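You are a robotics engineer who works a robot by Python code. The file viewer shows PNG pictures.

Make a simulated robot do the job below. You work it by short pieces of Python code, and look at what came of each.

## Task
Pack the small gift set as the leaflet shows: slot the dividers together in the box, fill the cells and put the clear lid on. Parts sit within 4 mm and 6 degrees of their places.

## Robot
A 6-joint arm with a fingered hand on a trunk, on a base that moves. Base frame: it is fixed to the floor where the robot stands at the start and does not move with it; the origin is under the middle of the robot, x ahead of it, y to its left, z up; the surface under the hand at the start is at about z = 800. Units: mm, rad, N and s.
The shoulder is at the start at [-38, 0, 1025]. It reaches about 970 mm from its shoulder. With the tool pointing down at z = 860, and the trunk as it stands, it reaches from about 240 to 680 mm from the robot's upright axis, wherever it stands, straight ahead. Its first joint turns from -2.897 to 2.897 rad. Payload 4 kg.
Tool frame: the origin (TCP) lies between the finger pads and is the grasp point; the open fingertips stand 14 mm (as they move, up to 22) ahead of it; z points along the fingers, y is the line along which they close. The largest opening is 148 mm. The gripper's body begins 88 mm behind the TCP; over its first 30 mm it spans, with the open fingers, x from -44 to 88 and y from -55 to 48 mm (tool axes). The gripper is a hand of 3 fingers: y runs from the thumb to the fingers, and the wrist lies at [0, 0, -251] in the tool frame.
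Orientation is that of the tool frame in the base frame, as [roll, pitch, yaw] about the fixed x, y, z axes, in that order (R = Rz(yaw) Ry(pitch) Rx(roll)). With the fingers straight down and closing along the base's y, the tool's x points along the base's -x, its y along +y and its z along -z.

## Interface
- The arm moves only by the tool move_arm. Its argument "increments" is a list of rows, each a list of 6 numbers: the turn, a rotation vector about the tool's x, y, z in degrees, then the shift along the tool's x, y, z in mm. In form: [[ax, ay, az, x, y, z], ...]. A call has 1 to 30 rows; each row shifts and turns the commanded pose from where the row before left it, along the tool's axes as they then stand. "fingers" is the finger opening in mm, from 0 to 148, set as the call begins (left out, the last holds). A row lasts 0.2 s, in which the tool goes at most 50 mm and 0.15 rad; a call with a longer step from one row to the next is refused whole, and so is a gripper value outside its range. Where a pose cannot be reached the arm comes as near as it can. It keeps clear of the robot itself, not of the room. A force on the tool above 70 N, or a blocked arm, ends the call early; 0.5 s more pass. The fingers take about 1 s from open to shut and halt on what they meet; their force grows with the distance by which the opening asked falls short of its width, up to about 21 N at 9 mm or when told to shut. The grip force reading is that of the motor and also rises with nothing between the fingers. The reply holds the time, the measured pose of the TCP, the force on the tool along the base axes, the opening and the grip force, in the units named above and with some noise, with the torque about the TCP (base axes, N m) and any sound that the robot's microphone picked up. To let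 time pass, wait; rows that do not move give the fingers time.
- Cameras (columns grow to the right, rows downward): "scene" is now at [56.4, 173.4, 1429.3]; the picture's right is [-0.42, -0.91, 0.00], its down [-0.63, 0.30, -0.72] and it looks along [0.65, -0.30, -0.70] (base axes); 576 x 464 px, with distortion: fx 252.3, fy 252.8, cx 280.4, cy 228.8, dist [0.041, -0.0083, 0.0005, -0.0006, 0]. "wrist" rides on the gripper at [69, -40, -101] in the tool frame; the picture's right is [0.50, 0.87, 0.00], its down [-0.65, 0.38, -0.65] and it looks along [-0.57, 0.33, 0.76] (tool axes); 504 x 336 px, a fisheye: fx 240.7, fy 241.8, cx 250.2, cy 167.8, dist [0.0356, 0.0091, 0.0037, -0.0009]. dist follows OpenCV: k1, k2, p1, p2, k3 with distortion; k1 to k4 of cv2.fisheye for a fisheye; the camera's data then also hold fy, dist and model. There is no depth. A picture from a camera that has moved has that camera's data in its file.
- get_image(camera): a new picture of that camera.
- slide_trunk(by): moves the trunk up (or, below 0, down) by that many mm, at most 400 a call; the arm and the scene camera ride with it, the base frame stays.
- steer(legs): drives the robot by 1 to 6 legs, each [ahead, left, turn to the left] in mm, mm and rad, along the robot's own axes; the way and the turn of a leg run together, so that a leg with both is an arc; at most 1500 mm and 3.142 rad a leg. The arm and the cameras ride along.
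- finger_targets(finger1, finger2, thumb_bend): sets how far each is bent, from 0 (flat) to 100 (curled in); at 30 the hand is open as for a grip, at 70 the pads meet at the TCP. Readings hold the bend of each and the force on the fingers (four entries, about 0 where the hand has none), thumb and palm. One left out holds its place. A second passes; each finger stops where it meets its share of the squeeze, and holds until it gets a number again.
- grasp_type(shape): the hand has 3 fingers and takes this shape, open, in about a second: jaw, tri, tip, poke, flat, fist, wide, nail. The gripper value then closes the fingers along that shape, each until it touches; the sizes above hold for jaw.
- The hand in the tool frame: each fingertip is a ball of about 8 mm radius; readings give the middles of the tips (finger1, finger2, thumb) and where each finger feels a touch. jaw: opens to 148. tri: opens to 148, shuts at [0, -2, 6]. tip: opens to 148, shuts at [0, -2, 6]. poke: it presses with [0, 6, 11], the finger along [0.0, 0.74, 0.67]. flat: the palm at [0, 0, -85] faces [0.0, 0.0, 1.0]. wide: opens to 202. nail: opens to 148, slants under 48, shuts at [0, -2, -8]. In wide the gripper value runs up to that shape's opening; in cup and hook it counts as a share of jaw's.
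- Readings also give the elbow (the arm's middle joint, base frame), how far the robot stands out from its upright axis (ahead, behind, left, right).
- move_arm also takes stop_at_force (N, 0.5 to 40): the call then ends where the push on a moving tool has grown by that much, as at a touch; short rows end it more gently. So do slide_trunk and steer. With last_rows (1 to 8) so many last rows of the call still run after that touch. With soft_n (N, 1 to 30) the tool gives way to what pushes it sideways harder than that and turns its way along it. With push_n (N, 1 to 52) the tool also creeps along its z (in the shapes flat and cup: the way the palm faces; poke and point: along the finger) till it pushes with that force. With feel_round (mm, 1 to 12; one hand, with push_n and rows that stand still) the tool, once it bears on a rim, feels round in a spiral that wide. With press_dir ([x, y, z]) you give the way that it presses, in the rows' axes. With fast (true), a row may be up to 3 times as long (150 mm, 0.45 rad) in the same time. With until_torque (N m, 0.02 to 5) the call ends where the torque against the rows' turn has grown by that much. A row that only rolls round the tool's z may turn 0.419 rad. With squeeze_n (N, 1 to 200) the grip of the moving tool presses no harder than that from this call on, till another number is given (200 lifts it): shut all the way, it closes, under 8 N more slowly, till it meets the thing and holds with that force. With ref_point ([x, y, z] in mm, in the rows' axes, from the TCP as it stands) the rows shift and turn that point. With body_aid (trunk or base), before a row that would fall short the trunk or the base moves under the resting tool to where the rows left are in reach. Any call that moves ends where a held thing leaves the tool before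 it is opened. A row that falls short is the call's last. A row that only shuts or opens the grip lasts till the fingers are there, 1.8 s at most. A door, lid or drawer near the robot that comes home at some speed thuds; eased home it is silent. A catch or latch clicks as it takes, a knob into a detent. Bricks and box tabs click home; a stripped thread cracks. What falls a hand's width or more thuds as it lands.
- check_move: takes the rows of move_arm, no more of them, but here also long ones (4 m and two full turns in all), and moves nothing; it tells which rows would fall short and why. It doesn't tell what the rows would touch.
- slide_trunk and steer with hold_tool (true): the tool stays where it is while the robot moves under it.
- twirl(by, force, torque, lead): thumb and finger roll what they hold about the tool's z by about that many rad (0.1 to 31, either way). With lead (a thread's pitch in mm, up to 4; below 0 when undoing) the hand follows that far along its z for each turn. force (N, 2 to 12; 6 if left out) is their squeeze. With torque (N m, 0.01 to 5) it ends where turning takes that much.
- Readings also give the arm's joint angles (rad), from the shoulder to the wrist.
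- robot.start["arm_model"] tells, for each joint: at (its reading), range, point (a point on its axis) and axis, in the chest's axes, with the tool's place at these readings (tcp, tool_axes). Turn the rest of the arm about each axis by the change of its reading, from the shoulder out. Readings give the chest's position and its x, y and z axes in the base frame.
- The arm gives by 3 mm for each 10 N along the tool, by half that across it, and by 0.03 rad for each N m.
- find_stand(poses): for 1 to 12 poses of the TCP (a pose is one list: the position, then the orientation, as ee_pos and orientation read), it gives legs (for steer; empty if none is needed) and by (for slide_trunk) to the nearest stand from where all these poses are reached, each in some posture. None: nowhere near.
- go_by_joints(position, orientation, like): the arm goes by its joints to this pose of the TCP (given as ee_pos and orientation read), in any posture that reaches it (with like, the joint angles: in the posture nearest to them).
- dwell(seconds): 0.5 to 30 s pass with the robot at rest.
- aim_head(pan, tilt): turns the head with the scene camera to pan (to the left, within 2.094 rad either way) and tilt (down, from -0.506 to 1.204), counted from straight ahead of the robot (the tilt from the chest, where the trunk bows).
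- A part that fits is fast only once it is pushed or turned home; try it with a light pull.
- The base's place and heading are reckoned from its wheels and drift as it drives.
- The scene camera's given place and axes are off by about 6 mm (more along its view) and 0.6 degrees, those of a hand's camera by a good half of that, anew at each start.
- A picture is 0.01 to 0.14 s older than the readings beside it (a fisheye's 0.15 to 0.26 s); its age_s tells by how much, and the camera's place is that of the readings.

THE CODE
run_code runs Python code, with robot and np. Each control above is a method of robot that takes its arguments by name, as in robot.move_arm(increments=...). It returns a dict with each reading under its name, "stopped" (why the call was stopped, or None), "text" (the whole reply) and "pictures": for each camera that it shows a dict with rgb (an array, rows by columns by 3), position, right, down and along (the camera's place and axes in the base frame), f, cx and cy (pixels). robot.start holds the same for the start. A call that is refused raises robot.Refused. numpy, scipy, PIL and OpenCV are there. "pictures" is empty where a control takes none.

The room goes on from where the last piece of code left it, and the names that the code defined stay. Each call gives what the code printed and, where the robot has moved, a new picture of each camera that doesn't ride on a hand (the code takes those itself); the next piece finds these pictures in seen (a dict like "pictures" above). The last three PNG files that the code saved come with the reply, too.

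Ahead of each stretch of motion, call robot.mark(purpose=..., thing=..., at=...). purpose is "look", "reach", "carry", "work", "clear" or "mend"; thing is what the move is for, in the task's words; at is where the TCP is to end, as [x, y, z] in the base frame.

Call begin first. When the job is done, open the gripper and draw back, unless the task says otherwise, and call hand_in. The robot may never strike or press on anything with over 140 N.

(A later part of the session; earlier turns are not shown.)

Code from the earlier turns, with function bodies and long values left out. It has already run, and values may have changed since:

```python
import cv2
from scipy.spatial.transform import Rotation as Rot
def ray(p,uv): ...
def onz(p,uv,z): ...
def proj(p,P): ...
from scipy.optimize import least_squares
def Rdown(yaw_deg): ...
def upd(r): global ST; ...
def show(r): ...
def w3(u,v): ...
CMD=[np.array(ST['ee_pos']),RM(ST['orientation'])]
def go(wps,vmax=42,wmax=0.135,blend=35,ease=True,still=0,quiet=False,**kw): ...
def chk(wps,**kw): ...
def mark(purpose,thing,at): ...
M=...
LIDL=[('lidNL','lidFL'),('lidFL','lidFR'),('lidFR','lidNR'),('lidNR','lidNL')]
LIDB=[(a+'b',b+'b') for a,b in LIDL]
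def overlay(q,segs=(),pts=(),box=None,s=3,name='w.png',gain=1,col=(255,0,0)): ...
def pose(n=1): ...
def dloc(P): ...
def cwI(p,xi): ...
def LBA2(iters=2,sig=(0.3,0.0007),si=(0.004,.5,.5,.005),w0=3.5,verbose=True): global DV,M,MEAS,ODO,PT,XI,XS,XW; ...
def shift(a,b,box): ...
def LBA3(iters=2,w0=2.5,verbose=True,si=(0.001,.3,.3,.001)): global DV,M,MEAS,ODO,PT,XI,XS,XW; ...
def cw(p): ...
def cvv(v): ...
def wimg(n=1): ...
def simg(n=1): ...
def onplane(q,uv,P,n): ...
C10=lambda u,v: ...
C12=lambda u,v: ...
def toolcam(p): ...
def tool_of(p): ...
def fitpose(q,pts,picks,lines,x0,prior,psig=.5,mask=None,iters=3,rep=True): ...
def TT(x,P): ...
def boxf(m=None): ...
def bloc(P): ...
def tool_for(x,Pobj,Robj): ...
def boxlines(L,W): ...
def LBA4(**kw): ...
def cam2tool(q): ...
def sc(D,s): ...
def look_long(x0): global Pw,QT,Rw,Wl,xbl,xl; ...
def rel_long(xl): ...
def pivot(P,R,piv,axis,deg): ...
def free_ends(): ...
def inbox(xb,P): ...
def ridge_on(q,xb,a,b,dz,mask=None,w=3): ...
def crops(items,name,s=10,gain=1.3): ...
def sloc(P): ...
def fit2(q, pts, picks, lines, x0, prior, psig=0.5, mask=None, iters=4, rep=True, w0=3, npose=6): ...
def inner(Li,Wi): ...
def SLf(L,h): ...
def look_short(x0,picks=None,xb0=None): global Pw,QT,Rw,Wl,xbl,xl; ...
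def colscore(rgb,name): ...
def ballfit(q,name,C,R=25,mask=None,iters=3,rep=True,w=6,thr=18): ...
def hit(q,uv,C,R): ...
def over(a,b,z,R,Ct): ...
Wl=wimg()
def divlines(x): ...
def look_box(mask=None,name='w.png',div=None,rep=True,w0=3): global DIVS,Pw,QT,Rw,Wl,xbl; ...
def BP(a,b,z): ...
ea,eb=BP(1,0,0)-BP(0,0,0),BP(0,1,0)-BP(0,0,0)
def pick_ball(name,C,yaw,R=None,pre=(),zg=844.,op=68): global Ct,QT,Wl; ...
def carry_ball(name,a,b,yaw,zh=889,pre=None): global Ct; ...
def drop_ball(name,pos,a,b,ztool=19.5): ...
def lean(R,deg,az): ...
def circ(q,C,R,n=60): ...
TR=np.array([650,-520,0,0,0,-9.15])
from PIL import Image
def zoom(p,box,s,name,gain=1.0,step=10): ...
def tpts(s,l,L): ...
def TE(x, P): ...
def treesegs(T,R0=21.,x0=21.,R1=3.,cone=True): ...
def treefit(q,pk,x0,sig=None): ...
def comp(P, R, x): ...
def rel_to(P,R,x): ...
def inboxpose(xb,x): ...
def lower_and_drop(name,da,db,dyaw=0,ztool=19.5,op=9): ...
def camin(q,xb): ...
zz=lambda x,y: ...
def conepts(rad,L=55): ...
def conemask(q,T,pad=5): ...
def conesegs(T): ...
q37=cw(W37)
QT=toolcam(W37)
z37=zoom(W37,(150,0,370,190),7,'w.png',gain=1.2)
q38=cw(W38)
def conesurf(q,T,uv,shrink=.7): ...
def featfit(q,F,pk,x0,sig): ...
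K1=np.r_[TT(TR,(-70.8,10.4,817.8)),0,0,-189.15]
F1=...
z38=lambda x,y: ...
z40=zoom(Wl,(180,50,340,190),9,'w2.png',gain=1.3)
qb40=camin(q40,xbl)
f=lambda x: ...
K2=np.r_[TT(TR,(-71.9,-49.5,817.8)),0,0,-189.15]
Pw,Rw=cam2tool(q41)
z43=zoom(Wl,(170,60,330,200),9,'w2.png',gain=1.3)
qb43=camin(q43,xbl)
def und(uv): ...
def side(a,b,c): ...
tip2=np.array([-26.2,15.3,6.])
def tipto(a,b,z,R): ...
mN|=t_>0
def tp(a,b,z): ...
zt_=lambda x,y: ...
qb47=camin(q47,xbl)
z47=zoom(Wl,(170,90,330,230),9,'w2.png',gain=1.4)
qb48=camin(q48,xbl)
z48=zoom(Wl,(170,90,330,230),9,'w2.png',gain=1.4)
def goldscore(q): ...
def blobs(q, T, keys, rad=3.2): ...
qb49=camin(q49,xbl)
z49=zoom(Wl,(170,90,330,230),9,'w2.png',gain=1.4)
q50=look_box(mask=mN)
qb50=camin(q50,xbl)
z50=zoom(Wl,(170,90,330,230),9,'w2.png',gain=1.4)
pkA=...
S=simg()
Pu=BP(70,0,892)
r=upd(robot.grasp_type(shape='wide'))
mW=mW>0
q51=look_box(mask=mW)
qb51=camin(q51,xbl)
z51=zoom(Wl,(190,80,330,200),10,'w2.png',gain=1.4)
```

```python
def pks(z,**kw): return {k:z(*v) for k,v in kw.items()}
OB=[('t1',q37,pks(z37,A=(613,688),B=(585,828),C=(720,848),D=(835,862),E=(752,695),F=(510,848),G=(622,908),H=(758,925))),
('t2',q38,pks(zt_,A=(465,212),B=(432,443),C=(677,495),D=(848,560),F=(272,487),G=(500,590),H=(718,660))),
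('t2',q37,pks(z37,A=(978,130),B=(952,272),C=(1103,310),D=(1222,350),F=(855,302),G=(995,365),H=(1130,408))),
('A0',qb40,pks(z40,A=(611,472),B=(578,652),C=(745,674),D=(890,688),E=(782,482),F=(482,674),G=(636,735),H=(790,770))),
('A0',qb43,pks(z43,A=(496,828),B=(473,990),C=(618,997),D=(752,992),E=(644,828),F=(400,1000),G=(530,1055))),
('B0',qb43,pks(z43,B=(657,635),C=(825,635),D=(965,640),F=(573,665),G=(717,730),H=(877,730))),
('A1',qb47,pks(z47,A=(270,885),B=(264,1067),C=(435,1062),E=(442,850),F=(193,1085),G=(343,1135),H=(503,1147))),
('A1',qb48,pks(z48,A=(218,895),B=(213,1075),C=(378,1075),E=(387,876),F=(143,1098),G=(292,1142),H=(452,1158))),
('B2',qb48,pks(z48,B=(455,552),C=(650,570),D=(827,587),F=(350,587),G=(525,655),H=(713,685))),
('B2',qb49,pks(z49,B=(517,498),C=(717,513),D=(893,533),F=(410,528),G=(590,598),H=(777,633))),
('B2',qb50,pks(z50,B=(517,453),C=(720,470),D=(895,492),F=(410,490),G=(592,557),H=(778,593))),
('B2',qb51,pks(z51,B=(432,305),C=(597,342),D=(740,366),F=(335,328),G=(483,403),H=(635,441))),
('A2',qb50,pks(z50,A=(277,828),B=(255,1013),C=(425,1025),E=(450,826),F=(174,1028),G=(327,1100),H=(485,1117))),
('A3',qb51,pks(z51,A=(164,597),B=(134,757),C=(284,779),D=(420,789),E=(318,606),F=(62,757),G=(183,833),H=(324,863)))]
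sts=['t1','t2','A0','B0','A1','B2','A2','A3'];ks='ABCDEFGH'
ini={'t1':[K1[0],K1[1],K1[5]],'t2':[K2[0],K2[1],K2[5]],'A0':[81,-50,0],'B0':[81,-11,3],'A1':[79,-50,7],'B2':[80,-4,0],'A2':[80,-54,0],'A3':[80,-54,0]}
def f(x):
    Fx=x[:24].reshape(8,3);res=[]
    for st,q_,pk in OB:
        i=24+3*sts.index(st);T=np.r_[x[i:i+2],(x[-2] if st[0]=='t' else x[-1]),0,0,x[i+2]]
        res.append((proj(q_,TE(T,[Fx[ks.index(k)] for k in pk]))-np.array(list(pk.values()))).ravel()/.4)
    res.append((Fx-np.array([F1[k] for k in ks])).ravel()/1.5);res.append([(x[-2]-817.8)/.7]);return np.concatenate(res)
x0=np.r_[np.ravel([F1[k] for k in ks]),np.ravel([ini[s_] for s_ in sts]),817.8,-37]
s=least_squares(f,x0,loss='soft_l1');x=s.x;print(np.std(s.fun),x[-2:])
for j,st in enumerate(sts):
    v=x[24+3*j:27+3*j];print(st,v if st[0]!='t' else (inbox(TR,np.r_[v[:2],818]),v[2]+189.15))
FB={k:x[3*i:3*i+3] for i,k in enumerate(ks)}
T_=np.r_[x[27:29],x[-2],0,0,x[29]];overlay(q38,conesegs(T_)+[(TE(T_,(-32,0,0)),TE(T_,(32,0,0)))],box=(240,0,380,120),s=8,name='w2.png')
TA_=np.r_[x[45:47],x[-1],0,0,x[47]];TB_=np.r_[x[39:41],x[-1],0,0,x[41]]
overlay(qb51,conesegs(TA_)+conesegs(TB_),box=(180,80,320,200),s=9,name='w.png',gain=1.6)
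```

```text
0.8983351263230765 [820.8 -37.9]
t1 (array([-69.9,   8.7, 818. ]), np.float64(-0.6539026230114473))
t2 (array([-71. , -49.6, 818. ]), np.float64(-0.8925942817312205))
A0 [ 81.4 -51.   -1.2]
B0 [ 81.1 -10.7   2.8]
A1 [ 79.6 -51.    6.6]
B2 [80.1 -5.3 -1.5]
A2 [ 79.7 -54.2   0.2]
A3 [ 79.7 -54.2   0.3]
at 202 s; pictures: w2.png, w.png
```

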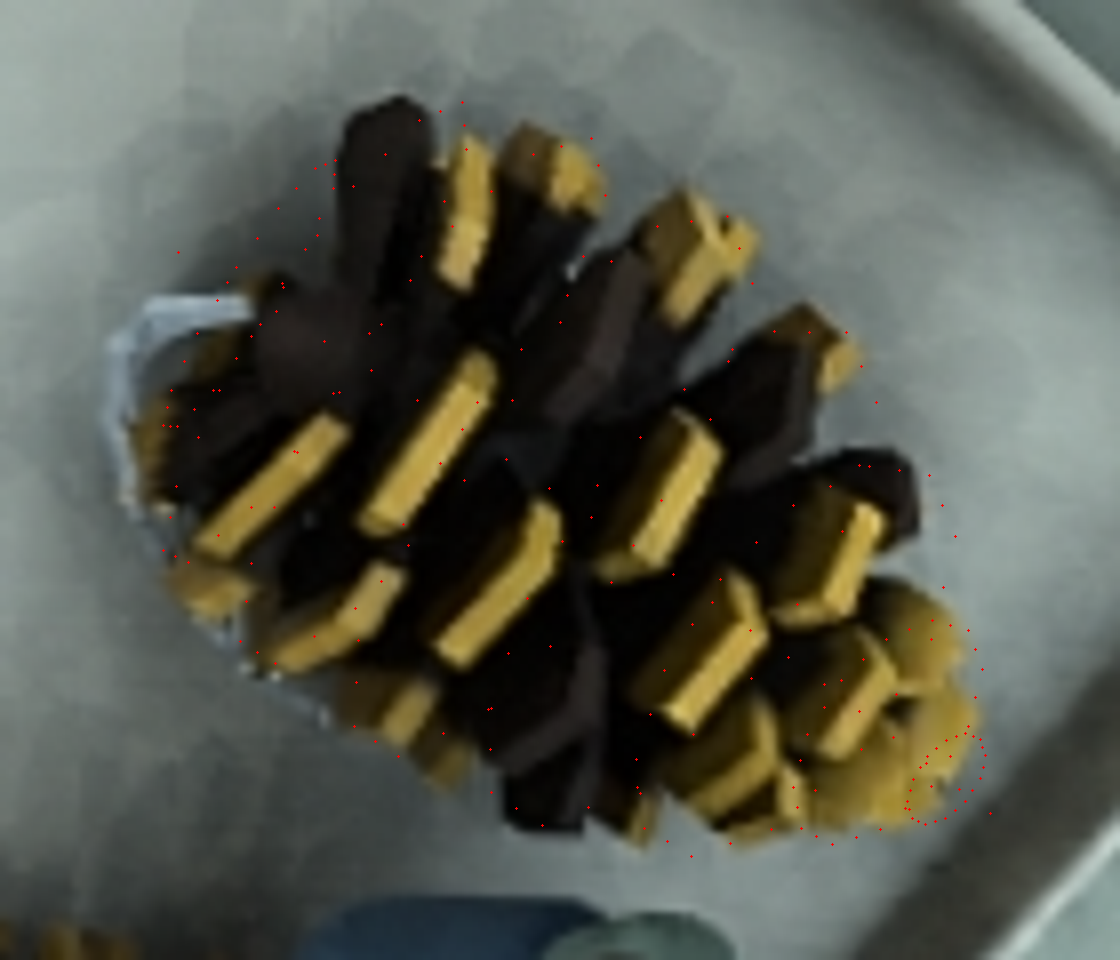

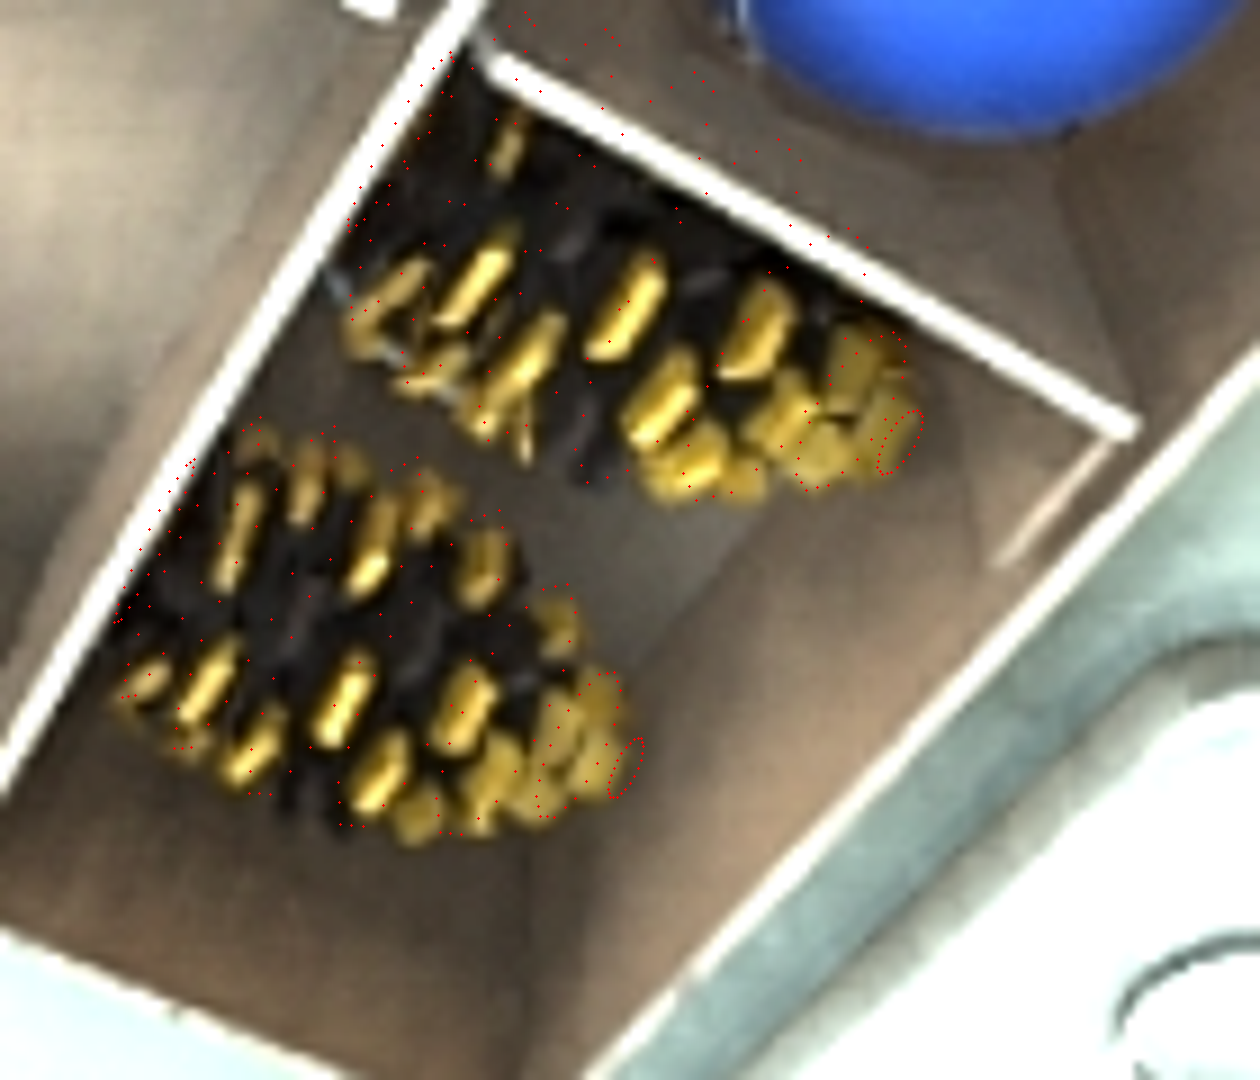

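```python
LID=np.array([567.5,-14.9,841.5,0,0,-9.25]);LW,LLn,LH=158.,226.,28.8
Rl=Rdown(-9.25);Gl=TT(LID,(0,-21.5,0));Gl[2]=829.5;H=np.r_[Gl[:2],862]
mark('reach','clear lid',Gl)
P=CMD[0].copy();wps=[(np.r_[P[:2]+.85*(H-P)[:2],892],Rdown(-16)),(H,Rl,14)]
chk(wps)
r=go(wps,still=2)
W52=wimg();q52=cw(W52);QT=toolcam(W52)
def lidlines(W_=None,L_=None,H_=None):
    W_=W_ or LW;L_=L_ or LLn;H_=H_ or LH
    c=[(-W_/2,-L_/2),(W_/2,-L_/2),(W_/2,L_/2),(-W_/2,L_/2)];out=[]
    for z in (0,-H_):
        for i in range(4): out.append((np.r_[c[i],z],np.r_[c[(i+1)%4],z],'ridge'))
    for i in range(4): out.append((np.r_[c[i],0],np.r_[c[i],-H_],'ridge'))
    return out
overlay(q52,[(TT(LID,a),TT(LID,b)) for a,b,_ in lidlines()],s=3,name='w.png')
Image.fromarray(W52['rgb']).resize((1512,1008),Image.LANCZOS).save('w2.png')
```

```text
16 every row is in reach
fingertips at the last pose, as now bent (base frame): [[482.0, 33.0, 872.0], [668.0, 1.0, 870.0], [548.0, -144.0, 874.0]]
{'stopped': None, 't': 206.1, 'ee_pos': [564.7, -37.1, 861.1], 'orientation': [-3.14, -0.002, 2.972], 'ft_force': [0.0, 0.0, 0.1], 'ft_torque': [-0.02, -0.01, 0.01], 'width': 202.1, 'finger_force': 0.1, 'bend': [5.0, 4.0, 0.0], 'finger forces': [0.0, 0.0, 0.0, 0.0, 0.0, 0.1], 'fingertips': [[94.5, 54.7, -12.0], [-95.7, 54.6, -12.0], [-0.6, -108.7, -14.3]]}
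at 206 s; pictures: scene, w.png, w2.png
```

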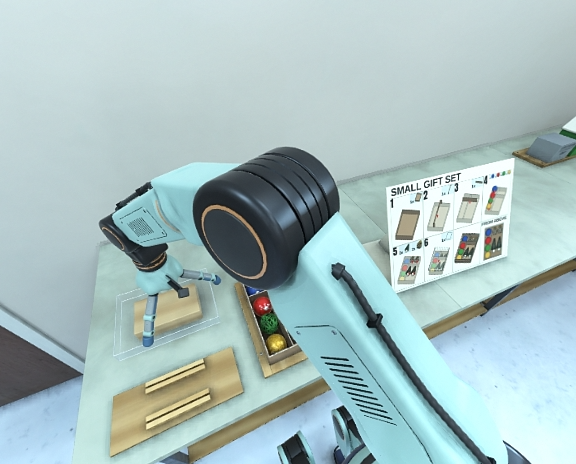

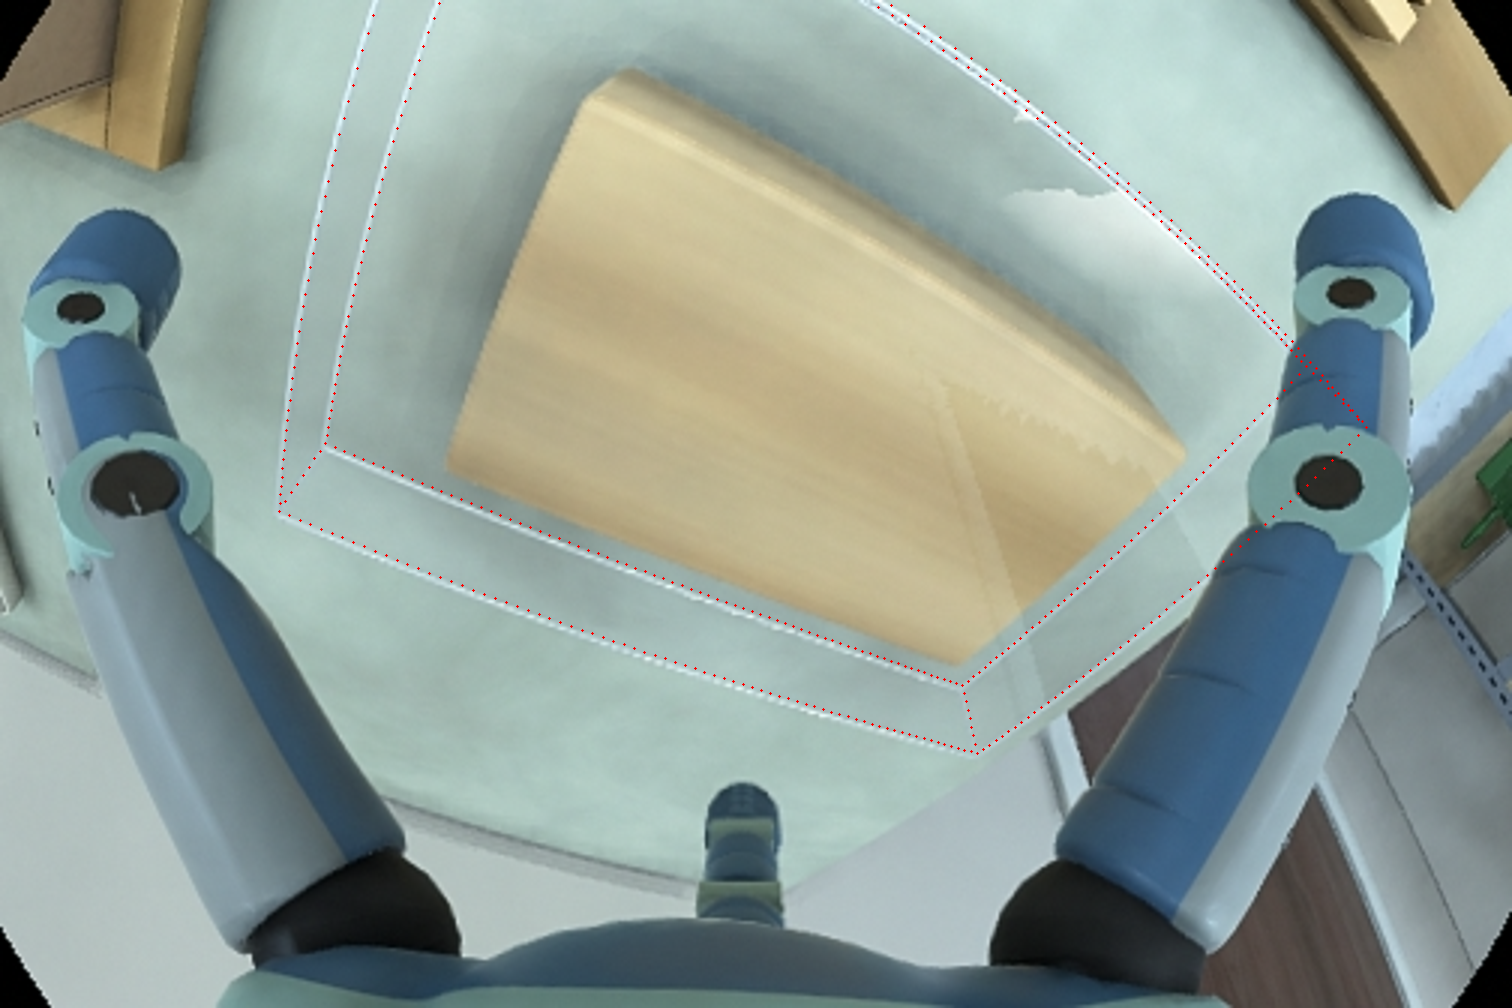

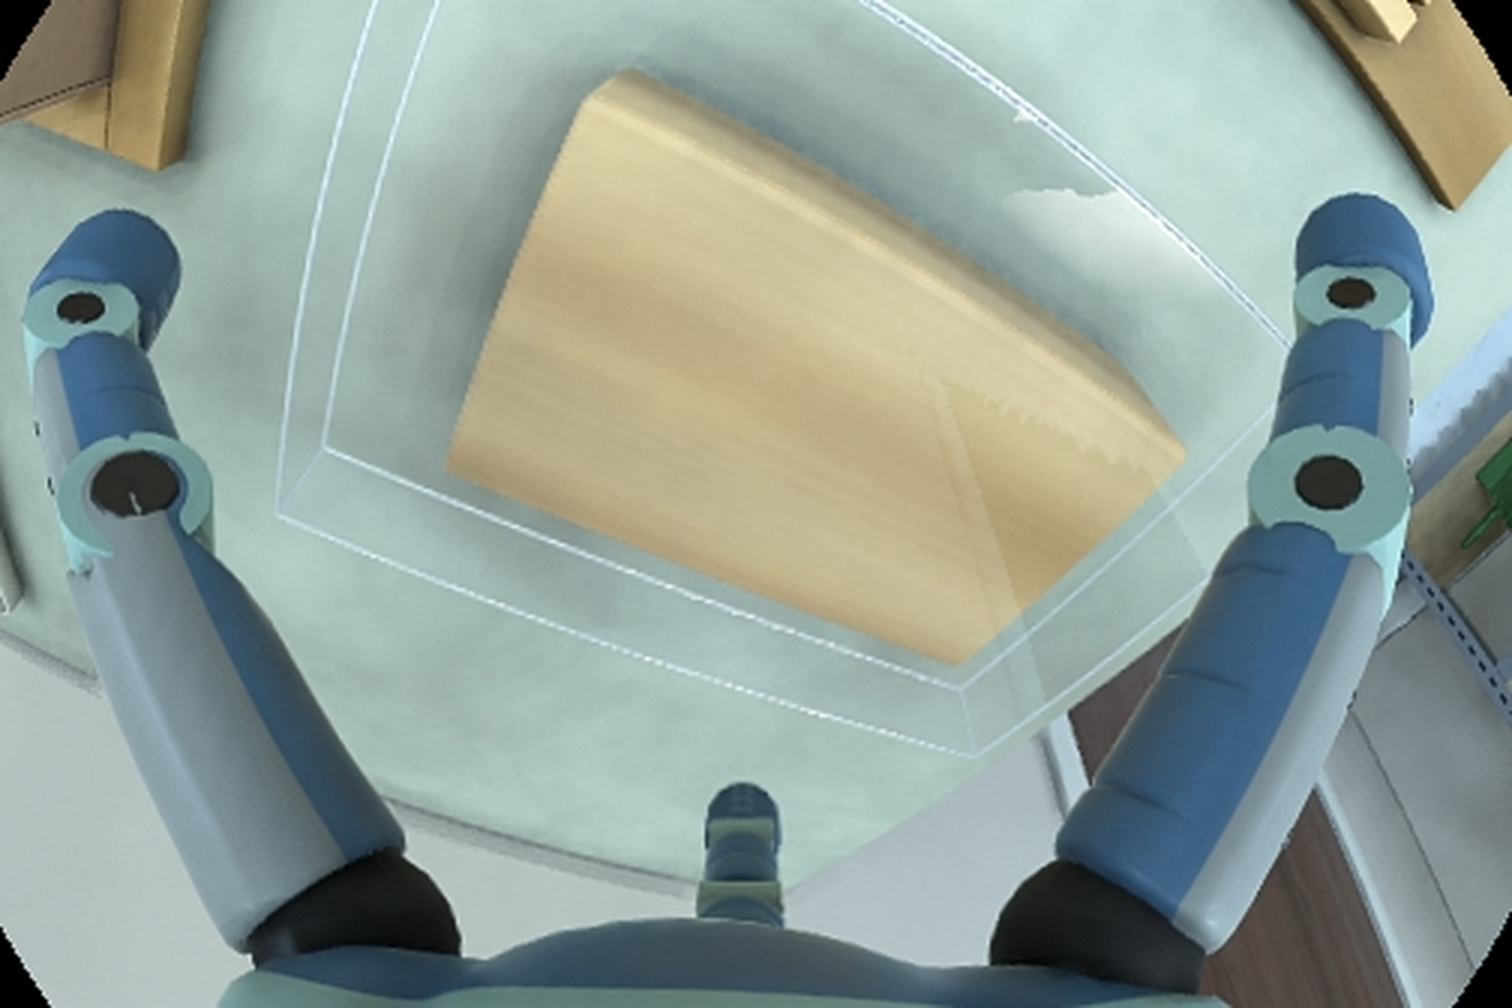

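```python
mW=np.zeros((336,504),np.uint8);cv2.fillPoly(mW,np.array([[(0,62),(68,62),(80,180),(140,280),(160,336),(0,336)],[(425,55),(504,55),(504,336),(325,336),(347,275),(408,175)]]).astype(np.int32),1);mW=mW>0;mW[255:,228:266]=True;mW[300:]=True
x=fit2(q52,{},{},lambda x:lidlines(*x[6:9]),np.r_[LID+[1,-1,0,0,0,0],LW,LLn,LH],lambda x:np.r_[x[3]/.2,x[4]/.2,(x[:2]-LID[:2])/3,(x[2]-841.5)/1,(x[5]-LID[5]),(x[6:9]-[158,226,28.8])/1.5],mask=mW,iters=6,w0=2.5)
LID1=x[:6];Pw,Rw=cam2tool(q52);print(x[6:],'tool in lid',inbox(LID1,Pw),'cmd',inbox(LID1,CMD[0]),np.degrees(Rot.from_matrix(Rw@CMD[1].T).as_rotvec()))
LS=x[6:9]
overlay(q52,[(TT(LID1,a),TT(LID1,b)) for a,b,_ in lidlines(*LS)],s=3,name='w.png')
```

```text
pose [568.39, -15.2, 842.21, 0.04, -0.07, -9.24, 158.49, 226.28, 28.67] sd [0.43, 0.28, 0.63, 0.08, 0.09, 0.05, 0.83, 1.18, 0.19]
   [(0, 84, 0.09, 0.09), (1, 119, 0.0, 0.14), (2, 41, -0.0, 0.09), (3, 77, 0.1, 0.08), (4, 74, 0.0, 0.06), (5, 110, 0.0, 0.13), (6, 61, -0.0, 0.12), (7, 79, -0.19, 0.11), (9, 8, 0.18, 0.04), (10, 6, 0.07, 0.09)]
[158.5 226.3  28.7] tool in lid [  0.7 -22.2  18.9] cmd [ -0.9 -21.3  19.8] [ 0.2  0.2 -0.6]
at 206 s; pictures: w.png
```

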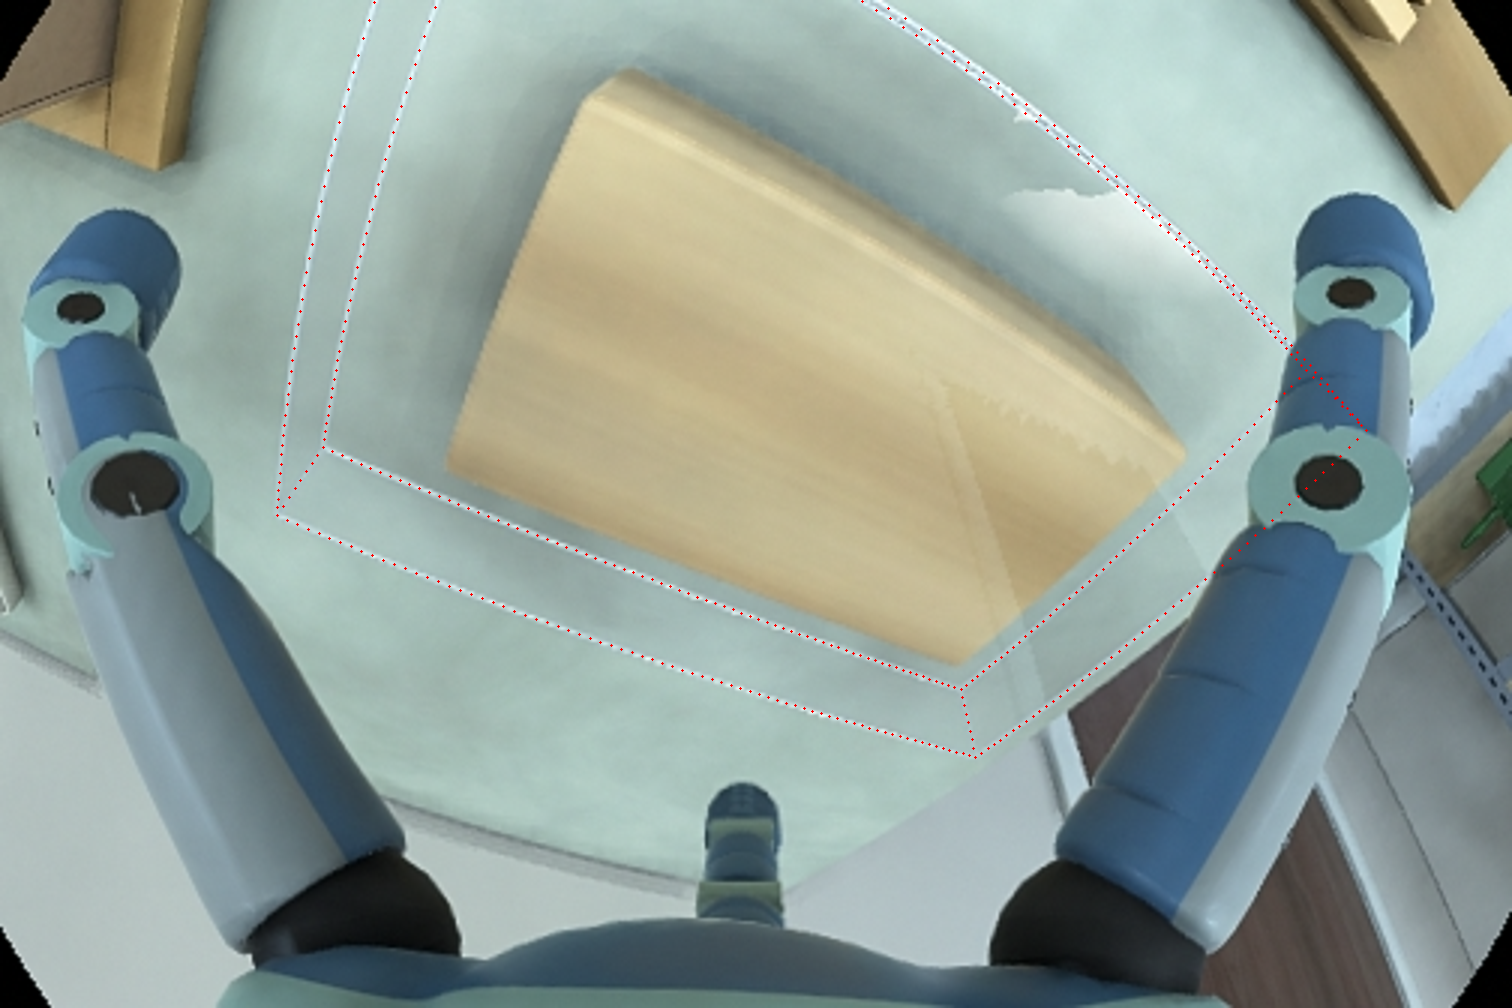

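```python
Gc=CMD[0]-0.5*ea+0.5*eb+[0,0,-31.4];Rl=Rdown(-8.8)
mark('reach','clear lid',Gc)
r=go([(Gc,Rl,9)],quiet=True);print(r['stopped'],r['ee_pos'],r['ft_force'],r['finger forces'])
if not r['stopped'] and max(r['finger forces'])<.8:
    r=go([],still=2,fingers=0,squeeze_n=10);print(r.get('touch'))
W53=wimg();q53=cw(W53)
overlay(q53,[(TT(LID1,a),TT(LID1,b)) for a,b,_ in lidlines(*LS)],s=3,name='w.png')
```

```text
None [565.5, -37.3, 827.7] [-0.6, -0.2, -0.4] [0.1, 0.0, 0.1, 0.0, 0.1, 0.1]
{'stopped': None, 't': 209.0, 'ee_pos': [566.6, -36.6, 830.9], 'orientation': [3.137, -0.006, 2.978], 'ft_force': [-0.4, -0.2, 3.5], 'ft_torque': [0.07, 0.03, -0.01], 'width': 186.6, 'finger_force': 10.5, 'bend': [14.0, 14.0, 10.0], 'finger forces': [9.8, 9.8, 0.1, 0.0, 5.8, 0.0], 'fingertips': [[87.6, 48.7, -6.3], [-88.3, 48.2, -5.7], [0.3, -99.7, -5.5]]}
[[80.1, 47.3, -12.6], [-79.6, 48.7, -13.8], [0.2, -93.0, -14.3]]
at 209 s; pictures: scene, w.png
```

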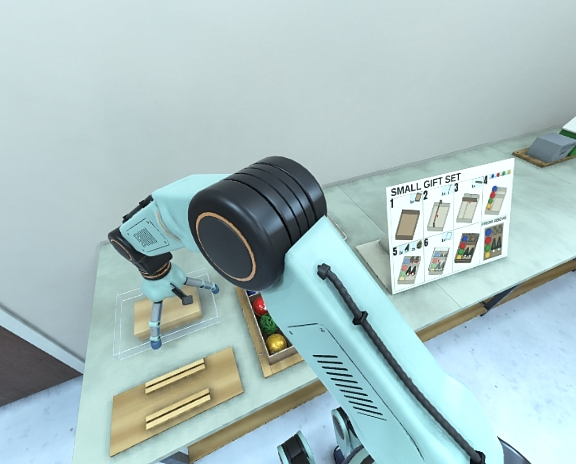

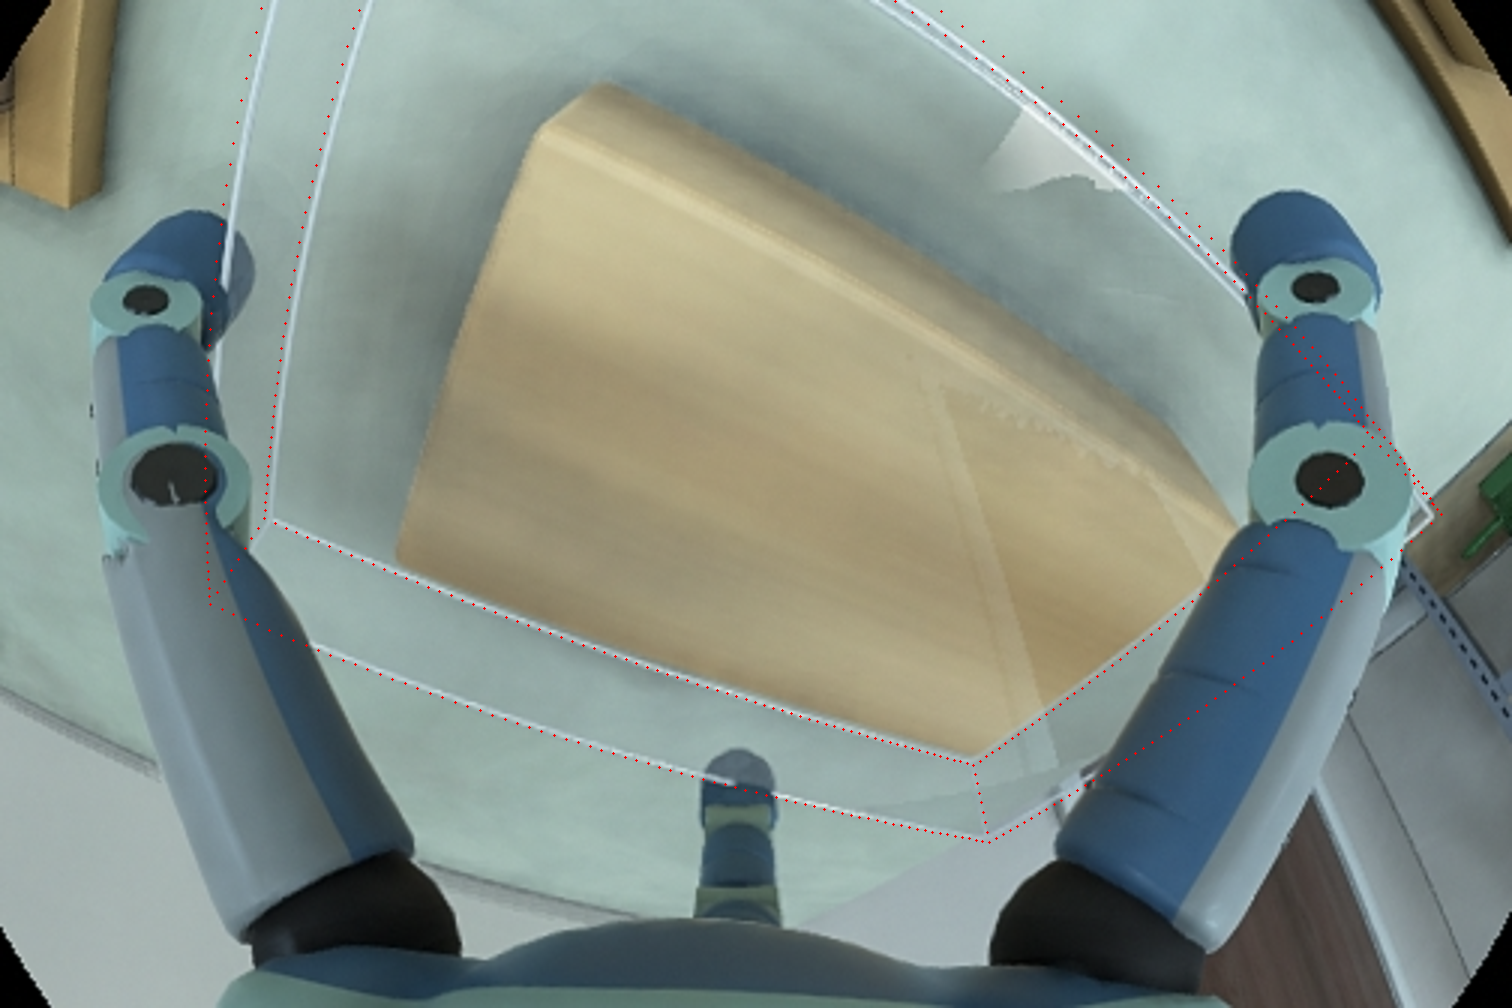

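```python
mark('carry','clear lid',BP(-21,0,843))
P=CMD[0].copy()
r=go([(P+[0,0,10],None,4),(P+[0,0,36],None,9)],blend=0,ease=False,still=2);print(r.get('touch'))
W54=wimg();QT=toolcam(W54)
def pose6(P,R): return np.r_[P,np.degrees(Rot.from_matrix(R).as_rotvec())]
def R6(x): return Rot.from_rotvec(np.radians(x[3:6])).as_matrix()
# the lid in a level hand frame (x along the lid's width, z up)
FL=np.diag([-1.,1,-1])
def handcam(QT):
    q=dict(QT)
    for k in ('position','right','down','along'): q[k]=FL@np.array(QT[k])
    return q
mL=np.zeros((336,504),np.uint8);cv2.fillPoly(mL,np.array([[(26,66),(88,66),(88,180),(142,280),(160,336),(0,336)],[(406,58),(470,58),(475,190),(410,336),(325,336),(347,275),(410,175)]]).astype(np.int32),1);mL=mL>0;mL[245:,228:264]=True;mL[300:]=True
def lid_in_hand(x0,w0=2.5,name='w.png',rep=True):
    qh=handcam(QT);x0=np.array(x0,float)
    x=fit2(qh,{},{},lidlines(*LS),x0,lambda x:(x-x0)/[2,2,2,1,1,1],mask=mL,iters=6,w0=w0,rep=rep)
    if name: overlay(qh,[(TT(x,a),TT(x,b)) for a,b,_ in lidlines(*LS)],s=3,name=name)
    return x
LHd=lid_in_hand([0,21.5,12.5,0,0,0],w0=4)
```

```text
{'stopped': None, 't': 211.1, 'ee_pos': [565.4, -36.3, 864.9], 'orientation': [-3.14, -0.003, 2.98], 'ft_force': [-0.8, 0.6, 0.1], 'ft_torque': [0.01, 0.03, -0.03], 'width': 185.8, 'finger_force': 10.0, 'bend': [15.0, 15.0, 8.0], 'finger forces': [10.0, 10.4, 0.0, 0.1, 3.0, 0.1], 'fingertips': [[86.9, 48.7, -5.2], [-86.8, 49.1, -5.6], [-0.2, -98.4, -5.7]]}
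[[80.4, 48.0, -9.2], [-80.1, 47.8, -12.3], [-0.4, -90.6, -13.6]]
Traceback (most recent call last):
  File "code139", line 13, in <module>
    mL=np.zeros((336,504),np.uint8);cv2.fillPoly(mL,np.array([[(26,66),(88,66),(88,180),(142,280),(160,336),(0,336)],[(406,58),(470,58),(475,190),(410,336),(325,336),(347,275),(410,175)]]).astype(np.int32),1);mL=mL>0;mL[245:,228:264]=True;mL[300:]=True
                                                    ~~~~~~~~^^^^^^^^^^^^^^^^^^^^^^^^^^^^^^^^^^^^^^^^^^^^^^^^^^^^^^^^^^^^^^^^^^^^^^^^^^^^^^^^^^^^^^^^^^^^^^^^^^^^^^^^^^^^^^^^^^^^^^^^^^^^^^^^
ValueError: setting an array element with a sequence. The requested array has an inhomogeneous shape after 1 dimensions. The detected shape was (2,) + inhomogeneous part.
at 211 s; pictures: scene
```

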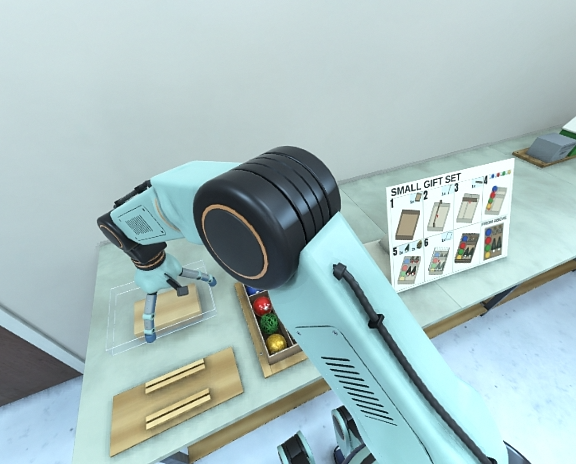

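```python
mL=np.zeros((336,504),np.uint8)
for pl in ([(26,66),(88,66),(88,180),(142,280),(160,336),(0,336)],[(406,58),(470,58),(475,190),(410,336),(325,336),(347,275),(410,175)]): cv2.fillPoly(mL,[np.array(pl,np.int32)],1)
mL=mL>0;mL[245:,228:264]=True;mL[300:]=True
def lid_in_hand(x0,w0=2.5,name='w.png',rep=True):
    qh=handcam(QT);x0=np.array(x0,float)
    x=fit2(qh,{},{},lidlines(*LS),x0,lambda x:(x-x0)/[2,2,2,1,1,1],mask=mL,iters=6,w0=w0,rep=rep)
    if name: overlay(qh,[(TT(x,a),TT(x,b)) for a,b,_ in lidlines(*LS)],s=3,name=name)
    return x
LHd=lid_in_hand([0,22.5,11,0,0,0],w0=4)
```

```text
pose [-0.33, 23.21, 9.42, -1.4, -0.45, 0.04] sd [0.06, 0.14, 0.12, 0.06, 0.09, 0.06]
   [(0, 32, 0.1, 0.04), (1, 94, 0.01, 0.11), (2, 16, 0.0, 0.08), (3, 66, -0.01, 0.07), (4, 85, -0.09, 0.07), (5, 119, 0.01, 0.11), (6, 48, -0.09, 0.05), (7, 71, -0.1, 0.41)]
at 211 s; pictures: w.png
```

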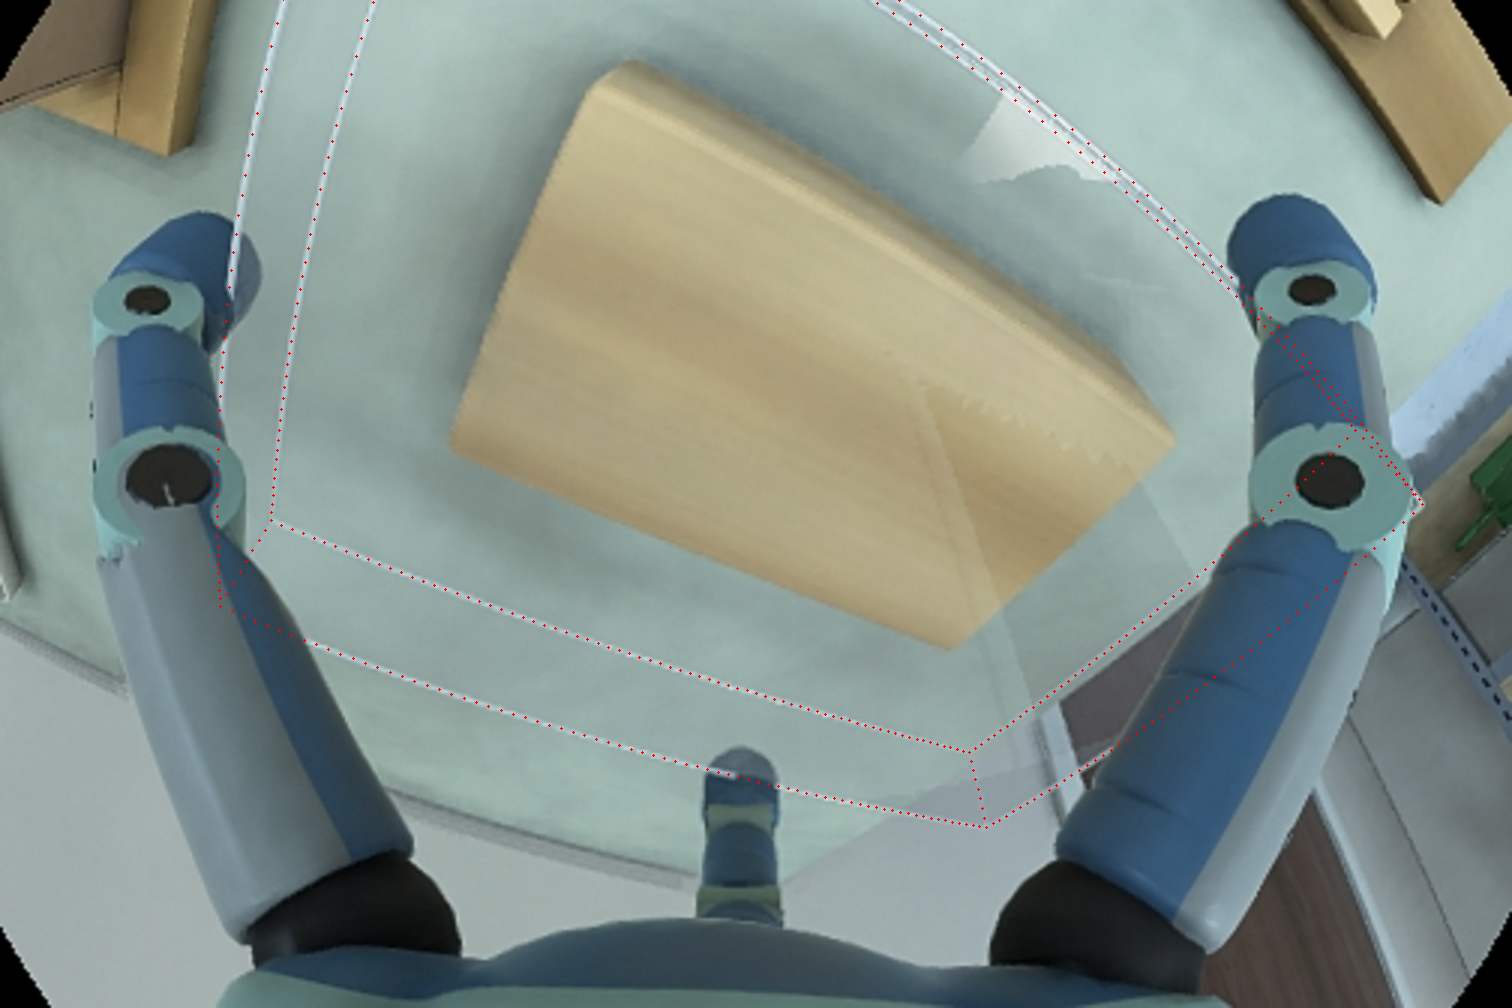

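```python
QT_=QT;QT=toolcam(W53);print(lid_in_hand([0,22.5,11.5,0,0,0],w0=3,name=None,rep=False))
r=go([(CMD[0]+[0,0,24],None,12)],blend=0,ease=False,still=2);print(r.get('touch'))
W55=wimg();QT=toolcam(W55);LHd=lid_in_hand(LHd)
```

```text
[-0.3 22.1 11.5 -0.3 -0.3  0.1]
{'stopped': None, 't': 212.0, 'ee_pos': [566.8, -35.8, 889.1], 'orientation': [-3.14, -0.003, 2.98], 'ft_force': [0.2, -0.4, 0.1], 'ft_torque': [0.02, 0.0, -0.01], 'width': 186.7, 'finger_force': 10.0, 'bend': [15.0, 15.0, 8.0], 'finger forces': [11.2, 11.6, 0.0, 0.1, 2.0, 0.0], 'fingertips': [[86.9, 48.7, -5.2], [-86.8, 49.1, -5.6], [-0.2, -98.4, -5.7]]}
[[79.6, 48.2, -10.2], [-79.5, 48.4, -10.7], [0.9, -91.0, -13.7]]
pose [-0.37, 23.08, 9.39, -1.58, -0.48, 0.14] sd [0.05, 0.13, 0.11, 0.06, 0.09, 0.05]
   [(0, 32, 0.09, 0.06), (1, 94, 0.1, 0.14), (2, 15, 0.01, 0.07), (3, 66, 0.0, 0.13), (4, 85, -0.1, 0.06), (5, 119, 0.0, 0.12), (6, 49, -0.1, 0.08), (7, 69, -0.1, 0.35), (10, 4, 0.1, 0.0)]
at 212 s; pictures: scene, w.png
```

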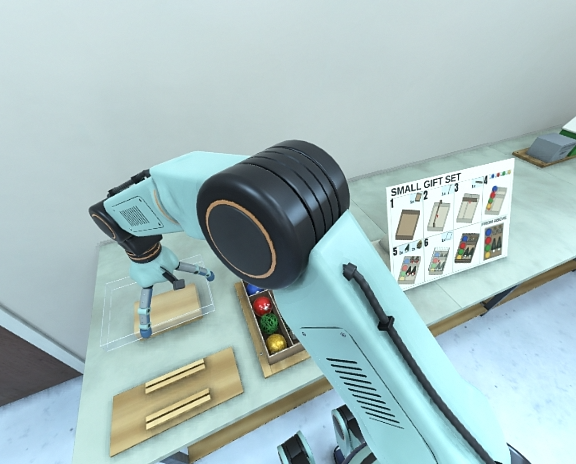

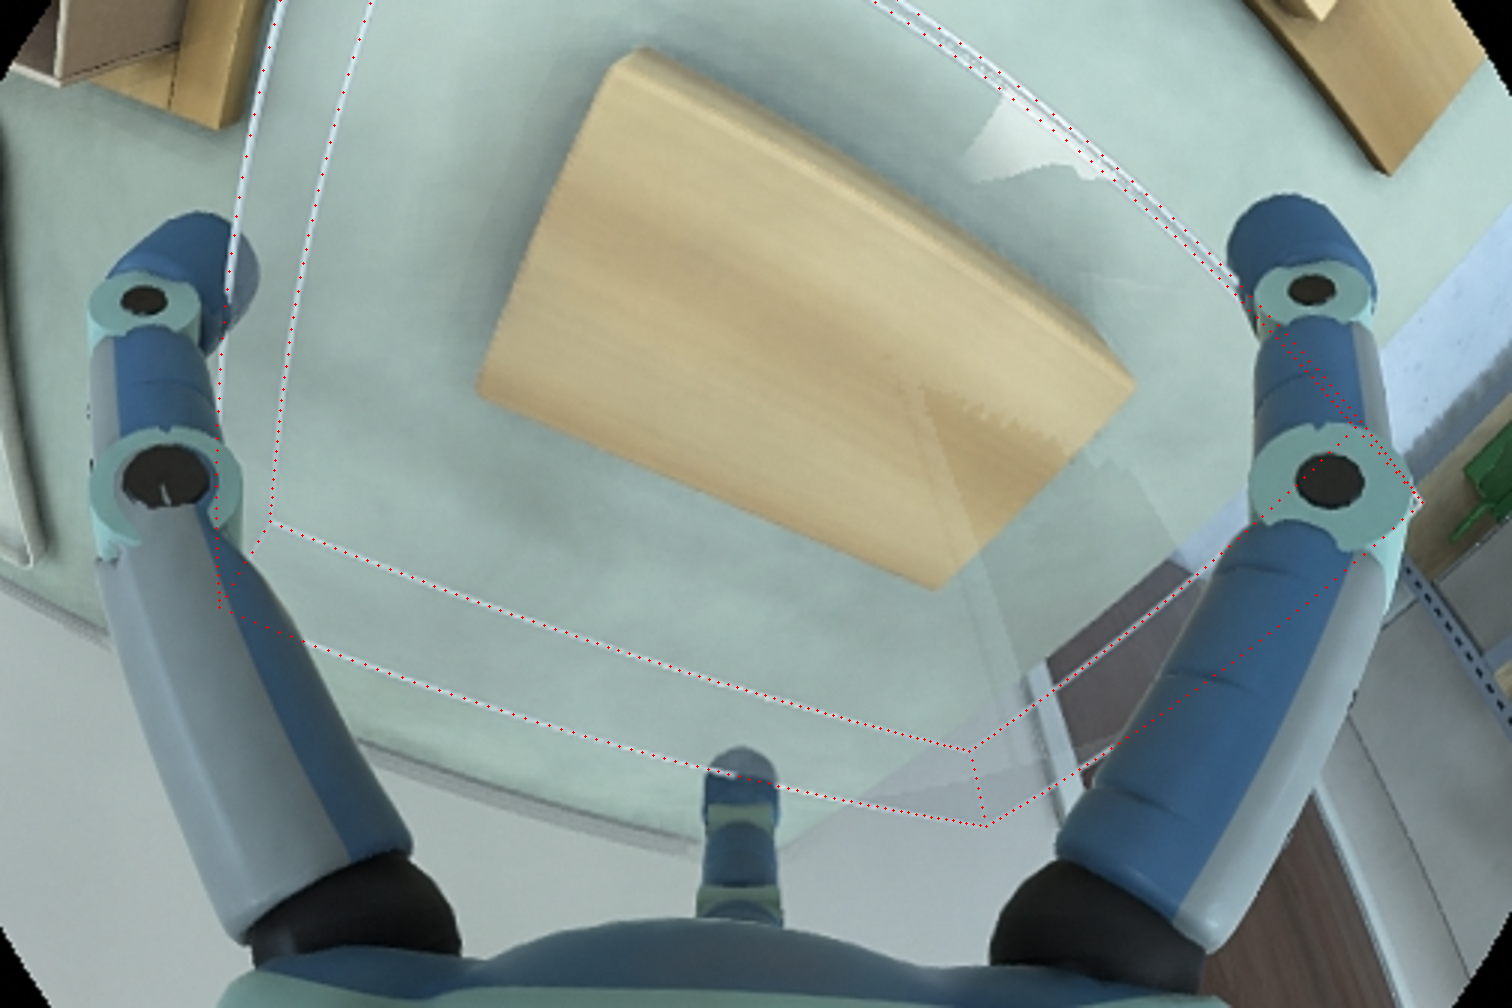

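```python
def tool_for_lid(Pl_,Rl_,LH_):
    R=Rl_@R6(LH_).T@FL;return Pl_-R@FL@LH_[:3],R
Rz=lambda d:Rot.from_euler('z',d,degrees=True).as_matrix()
Ph,Rh=tool_for_lid(np.array([417.,-262.9,854+8.5+28.7]),Rz(-99.17),LHd);print(Ph)
mark('carry','clear lid',Ph+[0,0,-36])
P=CMD[0].copy();d=Ph-P;d[2]=0
wps=[(np.r_[(P+.15*d)[:2],899],Rdown(-18)),(np.r_[(P+.93*d)[:2],897],Rz(4)@Rh),(Ph,Rh,9)]
chk(wps,vmax=34,wmax=.115)
r=go(wps,vmax=34,wmax=.115,still=2);print(r.get('touch'))
W56=wimg();QT=toolcam(W56);LHd=lid_in_hand(LHd,name='w2.png')
q56=look_box(mask=mL)
Image.fromarray(W56['rgb']).resize((1512,1008),Image.LANCZOS).save('o1.png')
```

```text
[ 394.4 -259.5  881.2]
18 every row is in reach
fingertips at the last pose, as now bent (base frame): [[458.0, -182.0, 888.0], [429.0, -353.0, 887.0], [298.0, -243.0, 884.0]]
{'stopped': None, 't': 216.1, 'ee_pos': [395.7, -260.1, 880.8], 'orientation': [3.119, -0.007, 1.404], 'ft_force': [-0.4, 0.6, -0.3], 'ft_torque': [0.02, 0.03, -0.01], 'width': 185.8, 'finger_force': 10.5, 'bend': [15.0, 15.0, 8.0], 'finger forces': [11.7, 11.7, 0.0, 0.1, 1.1, 0.0], 'fingertips': [[86.9, 48.7, -5.2], [-87.4, 49.2, -4.8], [0.5, -99.1, -5.6]]}
[[80.2, 47.8, -9.6], [-79.6, 48.4, -9.9], [0.1, -90.8, -13.6]]
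pose [-0.17, 22.44, 8.65, -1.77, -0.36, -0.1] sd [0.06, 0.15, 0.12, 0.07, 0.1, 0.07]
   [(0, 31, 0.09, 0.1), (1, 82, 0.0, 0.37), (2, 12, 0.0, 0.12), (3, 66, 0.09, 0.07), (4, 77, -0.18, 0.28), (5, 100, -0.1, 0.22), (6, 51, 0.0, 0.28), (7, 71, -0.0, 0.12)]
pose [416.83, -262.82, 853.52, -0.1, 0.19, -9.07, 19.36, 0.94, 46.54, -0.6] sd [0.13, 0.06, 0.14, 0.13, 0.1, 0.08, 0.12, 0.08, 0.21, 0.18]
   [(0, 86, 0.0, 0.09), (1, 57, 0.1, 0.34), (2, 103, -0.0, 0.28), (3, 82, 0.0, 0.09), (4, 106, 0.0, 0.19), (5, 107, 0.0, 0.16), (6, 20, 0.05, 0.08), (7, 20, 0.0, 0.06), (8, 82, -0.1, 0.09), (9, 75, 0.1, 0.14)]
tool in box [-22.5   0.1  26.9] cmd in box [-22.7  -0.3  27.6] dividers [19.4  0.9 46.5 -0.6]
at 216 s; pictures: scene, w2.png, w.png, o1.png
```

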